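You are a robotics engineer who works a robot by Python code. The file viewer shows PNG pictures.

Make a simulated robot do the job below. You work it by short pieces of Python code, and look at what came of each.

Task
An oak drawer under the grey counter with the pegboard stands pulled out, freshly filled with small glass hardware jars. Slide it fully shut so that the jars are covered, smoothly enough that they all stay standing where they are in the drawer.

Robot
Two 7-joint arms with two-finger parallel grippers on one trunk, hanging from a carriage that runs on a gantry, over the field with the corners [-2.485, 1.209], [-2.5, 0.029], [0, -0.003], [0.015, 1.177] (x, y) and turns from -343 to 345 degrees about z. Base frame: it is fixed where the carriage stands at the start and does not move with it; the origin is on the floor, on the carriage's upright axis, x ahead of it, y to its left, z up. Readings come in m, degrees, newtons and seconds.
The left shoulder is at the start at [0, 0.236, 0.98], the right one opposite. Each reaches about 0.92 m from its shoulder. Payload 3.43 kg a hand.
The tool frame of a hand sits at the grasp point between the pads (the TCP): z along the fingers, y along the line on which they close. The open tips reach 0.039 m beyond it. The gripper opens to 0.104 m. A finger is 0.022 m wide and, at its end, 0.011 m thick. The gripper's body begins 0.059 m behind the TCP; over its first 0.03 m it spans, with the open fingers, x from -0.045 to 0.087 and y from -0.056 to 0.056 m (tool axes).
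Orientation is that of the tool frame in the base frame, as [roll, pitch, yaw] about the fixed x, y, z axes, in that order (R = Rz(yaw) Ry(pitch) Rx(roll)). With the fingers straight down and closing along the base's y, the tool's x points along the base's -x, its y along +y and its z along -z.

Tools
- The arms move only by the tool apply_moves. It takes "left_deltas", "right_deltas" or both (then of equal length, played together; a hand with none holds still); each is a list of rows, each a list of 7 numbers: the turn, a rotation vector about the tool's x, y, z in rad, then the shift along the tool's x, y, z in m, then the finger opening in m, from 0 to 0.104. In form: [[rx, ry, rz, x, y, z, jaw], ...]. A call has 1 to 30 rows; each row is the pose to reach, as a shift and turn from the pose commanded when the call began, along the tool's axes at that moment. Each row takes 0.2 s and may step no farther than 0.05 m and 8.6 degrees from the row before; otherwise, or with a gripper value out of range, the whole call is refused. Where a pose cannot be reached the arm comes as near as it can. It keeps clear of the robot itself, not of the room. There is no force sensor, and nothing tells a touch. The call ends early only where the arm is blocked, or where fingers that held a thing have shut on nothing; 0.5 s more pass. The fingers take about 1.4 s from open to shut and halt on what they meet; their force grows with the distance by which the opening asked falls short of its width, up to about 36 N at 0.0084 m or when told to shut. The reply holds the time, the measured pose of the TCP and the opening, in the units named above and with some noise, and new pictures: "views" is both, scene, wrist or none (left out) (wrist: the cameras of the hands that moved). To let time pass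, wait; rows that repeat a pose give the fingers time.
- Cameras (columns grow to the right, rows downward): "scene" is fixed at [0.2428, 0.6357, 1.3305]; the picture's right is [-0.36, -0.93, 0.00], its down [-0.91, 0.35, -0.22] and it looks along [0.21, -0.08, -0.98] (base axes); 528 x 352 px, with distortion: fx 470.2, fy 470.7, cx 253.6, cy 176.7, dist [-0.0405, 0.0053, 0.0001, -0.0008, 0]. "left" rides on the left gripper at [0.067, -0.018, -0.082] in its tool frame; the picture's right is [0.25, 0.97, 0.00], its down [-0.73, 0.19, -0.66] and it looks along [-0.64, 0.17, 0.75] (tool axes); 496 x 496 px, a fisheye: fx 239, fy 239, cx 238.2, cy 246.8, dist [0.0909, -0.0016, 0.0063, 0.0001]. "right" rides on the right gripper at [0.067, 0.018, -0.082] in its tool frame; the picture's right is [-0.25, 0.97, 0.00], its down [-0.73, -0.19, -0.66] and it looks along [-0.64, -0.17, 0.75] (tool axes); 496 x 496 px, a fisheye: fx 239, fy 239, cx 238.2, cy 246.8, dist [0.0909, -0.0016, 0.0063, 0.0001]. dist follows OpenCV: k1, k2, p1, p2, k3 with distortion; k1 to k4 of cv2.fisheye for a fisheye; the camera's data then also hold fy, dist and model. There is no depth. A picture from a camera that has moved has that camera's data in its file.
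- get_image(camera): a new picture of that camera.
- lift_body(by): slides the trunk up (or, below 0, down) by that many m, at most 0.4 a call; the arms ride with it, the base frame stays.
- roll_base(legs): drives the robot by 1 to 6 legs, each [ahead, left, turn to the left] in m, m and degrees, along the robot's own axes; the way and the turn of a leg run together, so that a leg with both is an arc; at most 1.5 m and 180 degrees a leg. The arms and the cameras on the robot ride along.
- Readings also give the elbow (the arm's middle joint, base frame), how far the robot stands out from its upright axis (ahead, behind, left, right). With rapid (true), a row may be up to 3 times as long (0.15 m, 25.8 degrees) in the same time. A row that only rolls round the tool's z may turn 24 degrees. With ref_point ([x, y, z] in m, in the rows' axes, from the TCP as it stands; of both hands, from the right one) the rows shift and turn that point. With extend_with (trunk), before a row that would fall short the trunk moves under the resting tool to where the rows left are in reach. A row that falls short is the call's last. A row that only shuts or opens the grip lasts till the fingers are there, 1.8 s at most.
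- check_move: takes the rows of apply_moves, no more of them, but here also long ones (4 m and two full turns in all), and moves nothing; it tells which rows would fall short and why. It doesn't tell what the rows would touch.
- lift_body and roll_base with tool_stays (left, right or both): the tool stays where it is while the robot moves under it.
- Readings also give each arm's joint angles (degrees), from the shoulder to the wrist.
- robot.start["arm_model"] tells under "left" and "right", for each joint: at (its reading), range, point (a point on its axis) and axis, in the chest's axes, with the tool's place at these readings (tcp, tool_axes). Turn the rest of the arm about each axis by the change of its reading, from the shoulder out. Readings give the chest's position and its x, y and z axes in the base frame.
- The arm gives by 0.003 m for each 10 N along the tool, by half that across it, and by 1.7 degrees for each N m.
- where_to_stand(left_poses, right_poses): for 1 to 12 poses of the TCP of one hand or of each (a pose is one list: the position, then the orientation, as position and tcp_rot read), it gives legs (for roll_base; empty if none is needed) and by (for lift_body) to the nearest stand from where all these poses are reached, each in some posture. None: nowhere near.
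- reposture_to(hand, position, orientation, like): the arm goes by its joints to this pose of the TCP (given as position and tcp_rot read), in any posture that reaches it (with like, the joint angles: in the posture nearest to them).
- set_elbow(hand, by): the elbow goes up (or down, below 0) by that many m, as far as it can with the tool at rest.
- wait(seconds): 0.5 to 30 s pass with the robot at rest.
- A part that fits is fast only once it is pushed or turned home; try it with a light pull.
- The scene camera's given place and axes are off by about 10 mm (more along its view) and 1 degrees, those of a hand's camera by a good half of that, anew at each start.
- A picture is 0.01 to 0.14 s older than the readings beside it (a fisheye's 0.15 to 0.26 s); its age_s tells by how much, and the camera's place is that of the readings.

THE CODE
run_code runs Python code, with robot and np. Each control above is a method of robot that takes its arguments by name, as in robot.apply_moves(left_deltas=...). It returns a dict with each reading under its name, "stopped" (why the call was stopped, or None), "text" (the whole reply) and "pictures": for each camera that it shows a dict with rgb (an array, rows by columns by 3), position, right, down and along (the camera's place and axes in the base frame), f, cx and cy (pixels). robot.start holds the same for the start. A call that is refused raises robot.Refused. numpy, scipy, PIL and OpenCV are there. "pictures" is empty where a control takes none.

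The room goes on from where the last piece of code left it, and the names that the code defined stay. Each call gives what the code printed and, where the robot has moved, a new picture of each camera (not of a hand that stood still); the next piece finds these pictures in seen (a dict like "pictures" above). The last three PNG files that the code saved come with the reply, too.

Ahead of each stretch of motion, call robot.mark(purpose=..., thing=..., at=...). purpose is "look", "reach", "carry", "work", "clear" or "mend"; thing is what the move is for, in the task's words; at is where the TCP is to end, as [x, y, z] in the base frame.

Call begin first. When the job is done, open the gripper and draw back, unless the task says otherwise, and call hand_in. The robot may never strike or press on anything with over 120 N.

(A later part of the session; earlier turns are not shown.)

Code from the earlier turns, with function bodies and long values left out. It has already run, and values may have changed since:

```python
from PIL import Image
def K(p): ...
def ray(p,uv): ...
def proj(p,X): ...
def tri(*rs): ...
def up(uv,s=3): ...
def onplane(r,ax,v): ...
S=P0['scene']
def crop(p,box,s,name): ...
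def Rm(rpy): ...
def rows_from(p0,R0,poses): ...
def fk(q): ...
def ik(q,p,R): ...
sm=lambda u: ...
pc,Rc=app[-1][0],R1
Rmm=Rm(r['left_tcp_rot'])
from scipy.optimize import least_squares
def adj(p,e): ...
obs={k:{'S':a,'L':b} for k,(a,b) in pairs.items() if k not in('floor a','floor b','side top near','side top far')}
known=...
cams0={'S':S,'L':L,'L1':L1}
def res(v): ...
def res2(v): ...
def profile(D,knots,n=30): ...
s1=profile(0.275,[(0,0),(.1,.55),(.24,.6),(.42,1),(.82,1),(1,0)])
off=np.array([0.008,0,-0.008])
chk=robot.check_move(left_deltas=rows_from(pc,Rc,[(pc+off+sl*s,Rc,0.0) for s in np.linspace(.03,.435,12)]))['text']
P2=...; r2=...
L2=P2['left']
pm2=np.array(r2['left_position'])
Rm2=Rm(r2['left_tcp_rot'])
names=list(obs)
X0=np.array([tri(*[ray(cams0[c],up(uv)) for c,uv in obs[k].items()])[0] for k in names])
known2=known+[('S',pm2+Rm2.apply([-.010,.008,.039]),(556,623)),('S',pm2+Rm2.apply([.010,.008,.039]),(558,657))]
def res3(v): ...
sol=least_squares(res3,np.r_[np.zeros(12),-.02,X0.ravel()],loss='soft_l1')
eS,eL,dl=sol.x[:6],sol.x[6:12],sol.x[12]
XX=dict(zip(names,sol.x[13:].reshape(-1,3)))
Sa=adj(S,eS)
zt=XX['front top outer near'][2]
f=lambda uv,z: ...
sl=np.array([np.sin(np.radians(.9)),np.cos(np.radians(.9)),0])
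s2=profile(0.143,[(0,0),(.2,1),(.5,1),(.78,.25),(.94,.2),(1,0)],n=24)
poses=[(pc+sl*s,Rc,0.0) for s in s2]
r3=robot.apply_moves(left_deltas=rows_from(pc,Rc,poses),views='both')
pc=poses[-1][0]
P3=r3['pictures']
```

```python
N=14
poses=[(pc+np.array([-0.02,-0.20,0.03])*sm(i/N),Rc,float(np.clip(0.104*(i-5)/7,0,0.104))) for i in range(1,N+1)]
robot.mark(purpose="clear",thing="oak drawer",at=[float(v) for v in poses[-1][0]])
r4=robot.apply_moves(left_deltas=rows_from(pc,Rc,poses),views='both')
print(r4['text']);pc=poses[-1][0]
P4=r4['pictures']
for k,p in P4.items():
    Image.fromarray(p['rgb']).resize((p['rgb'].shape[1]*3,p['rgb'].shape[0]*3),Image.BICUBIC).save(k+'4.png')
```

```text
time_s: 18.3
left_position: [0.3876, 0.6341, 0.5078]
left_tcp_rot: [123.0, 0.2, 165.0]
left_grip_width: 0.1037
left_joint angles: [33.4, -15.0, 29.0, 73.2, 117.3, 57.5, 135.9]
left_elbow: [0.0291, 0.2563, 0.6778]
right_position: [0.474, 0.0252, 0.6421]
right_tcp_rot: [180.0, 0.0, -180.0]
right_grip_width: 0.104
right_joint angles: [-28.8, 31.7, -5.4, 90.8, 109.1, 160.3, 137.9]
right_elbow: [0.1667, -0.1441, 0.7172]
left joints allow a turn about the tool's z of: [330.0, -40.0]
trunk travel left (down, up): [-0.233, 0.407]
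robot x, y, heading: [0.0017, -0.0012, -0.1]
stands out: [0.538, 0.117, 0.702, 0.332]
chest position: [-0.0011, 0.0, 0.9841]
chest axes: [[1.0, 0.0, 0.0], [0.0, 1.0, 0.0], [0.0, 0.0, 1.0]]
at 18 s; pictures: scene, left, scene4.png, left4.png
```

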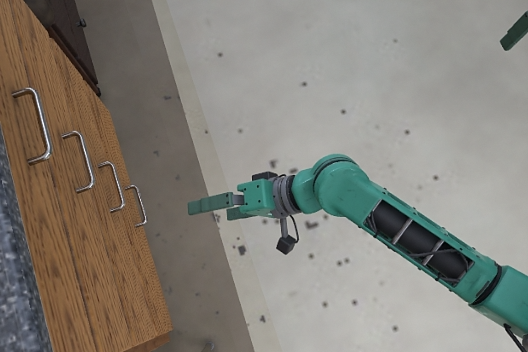

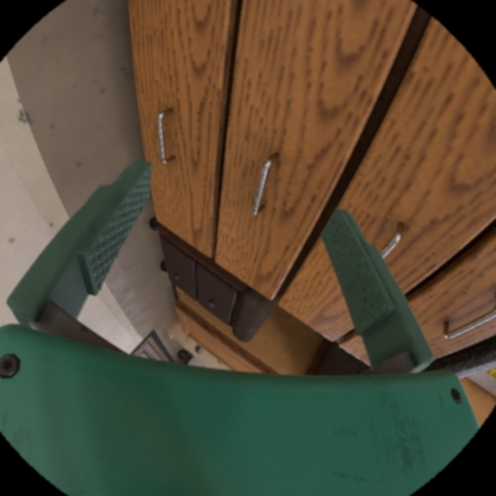

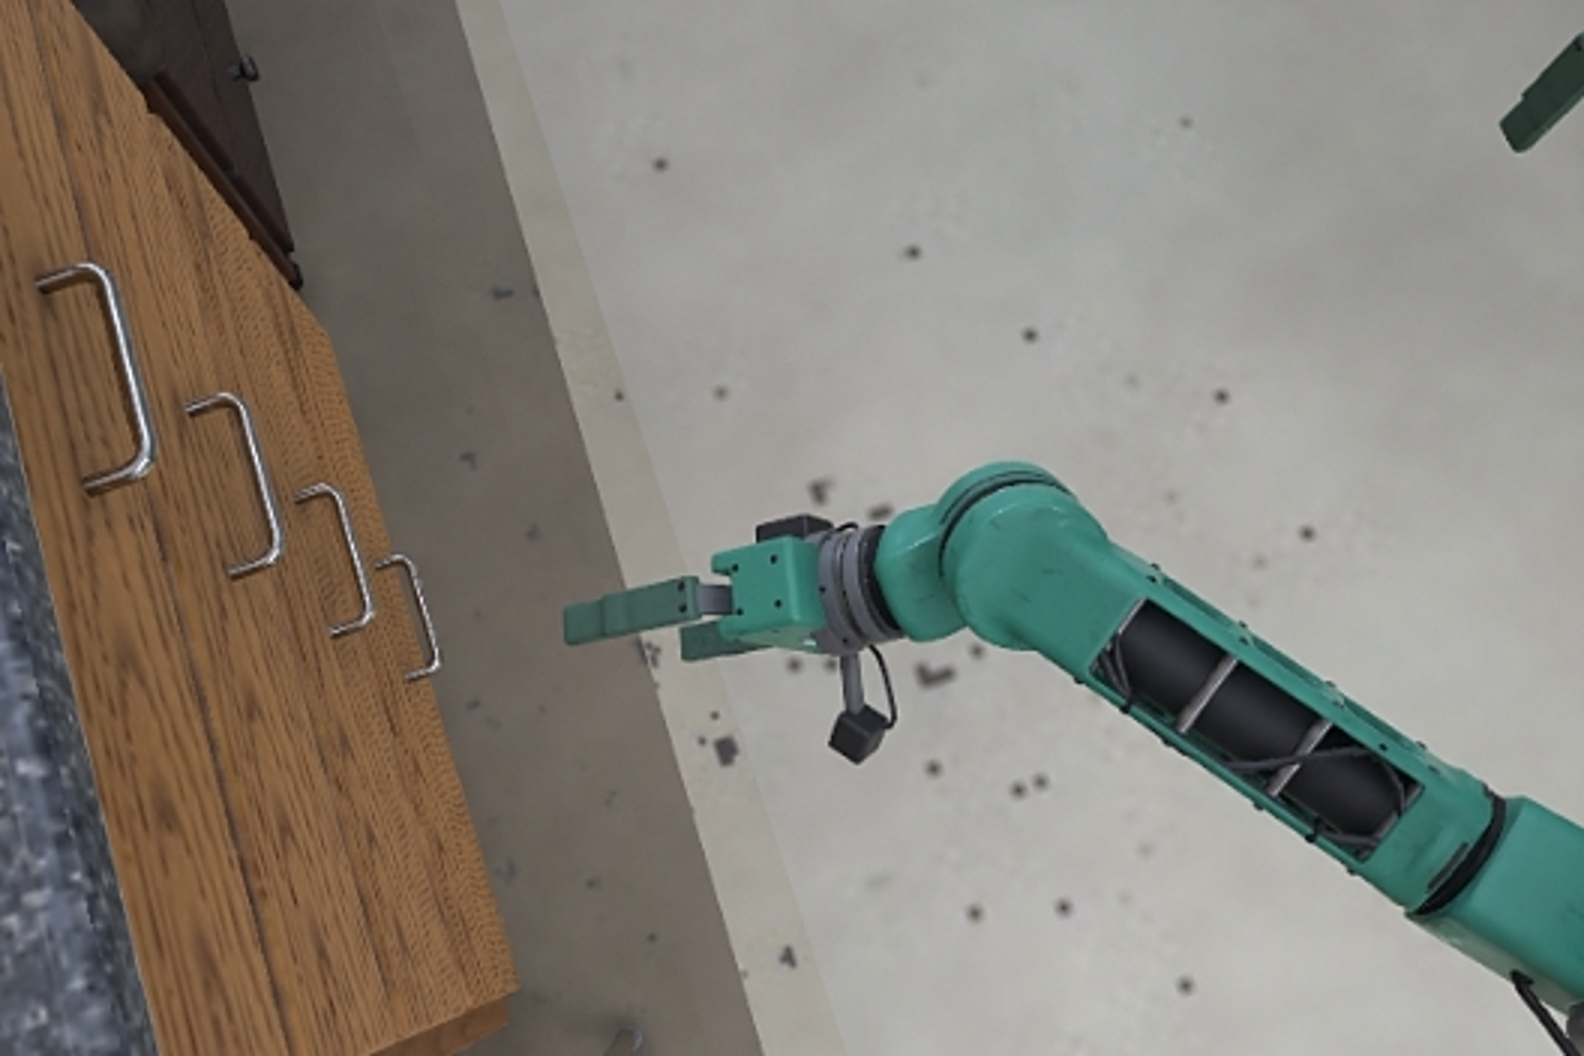

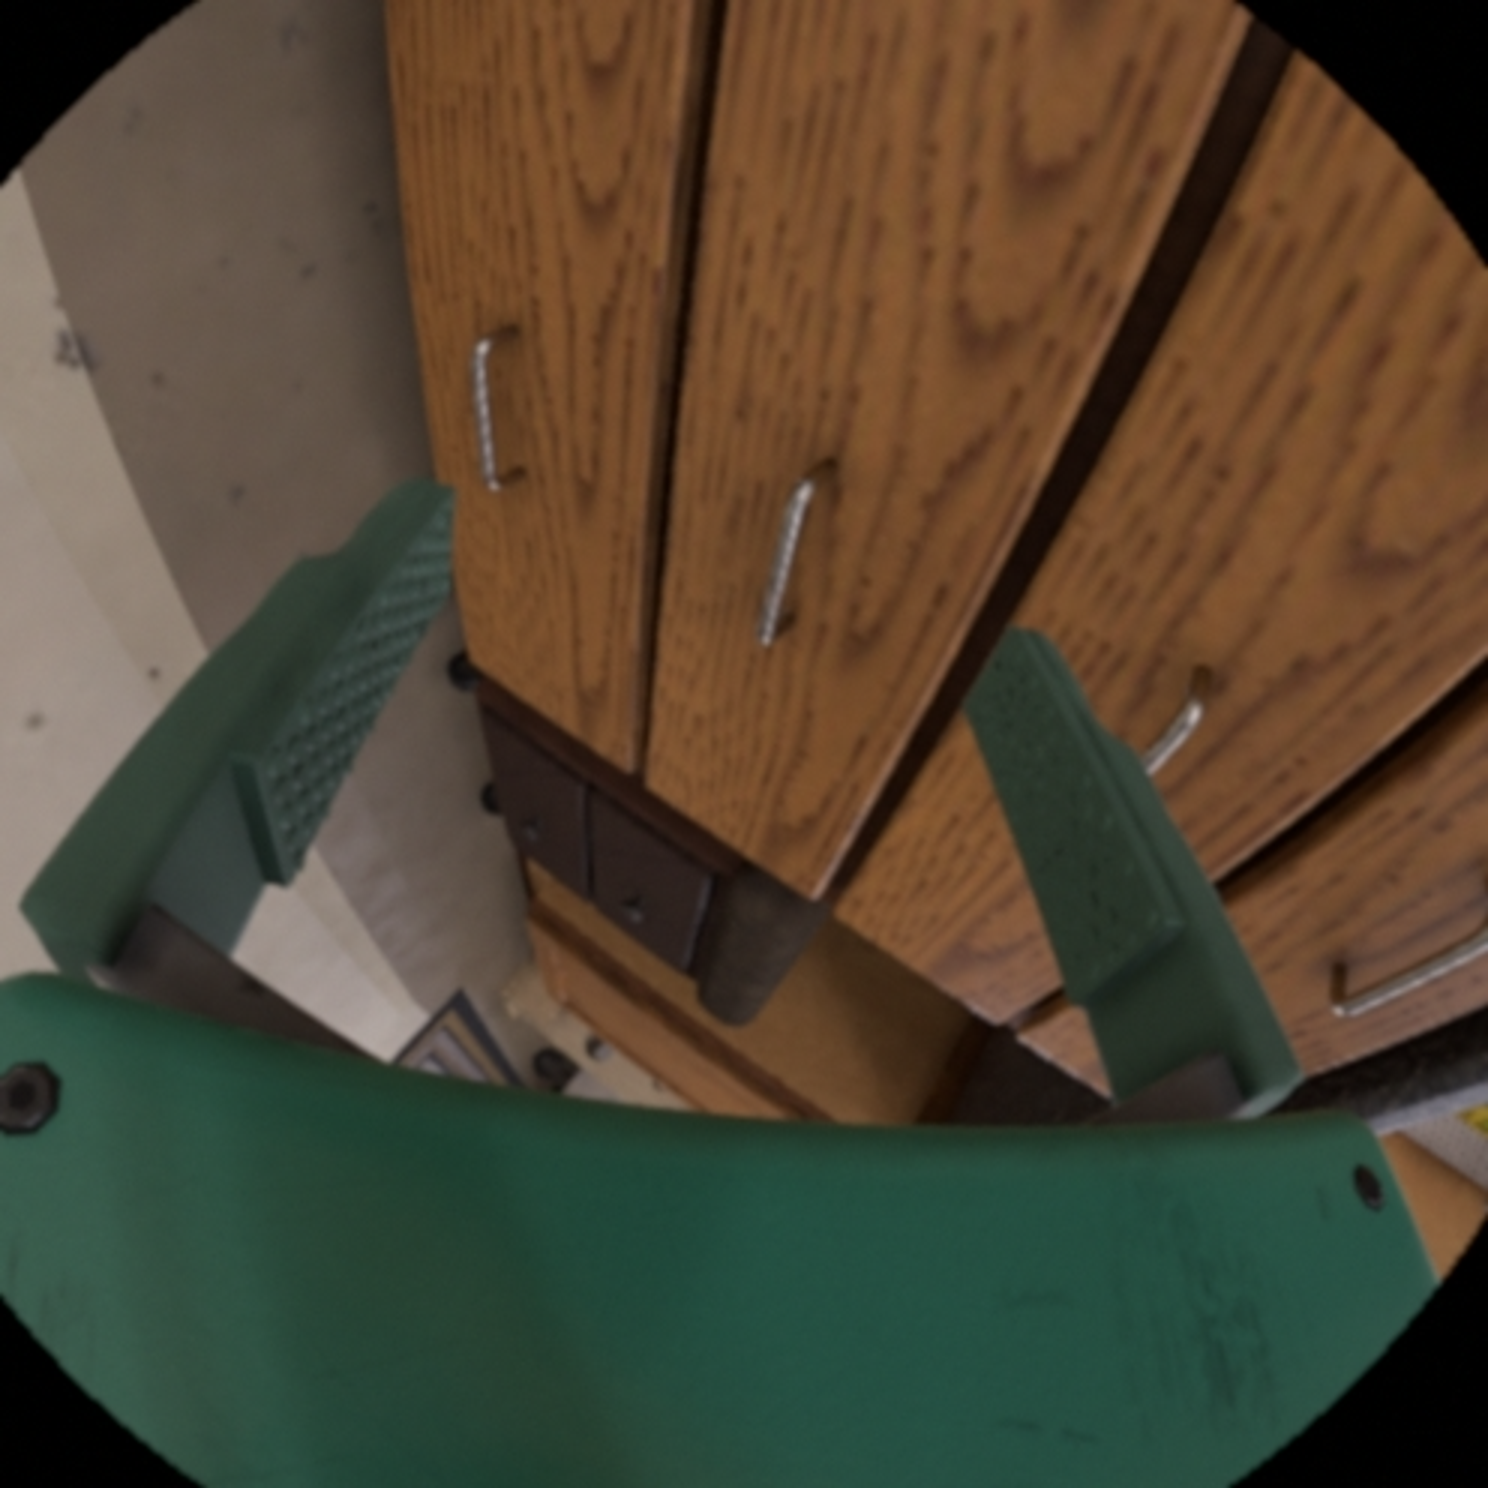

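Request:
hand_in()

```text
Handed in.
```

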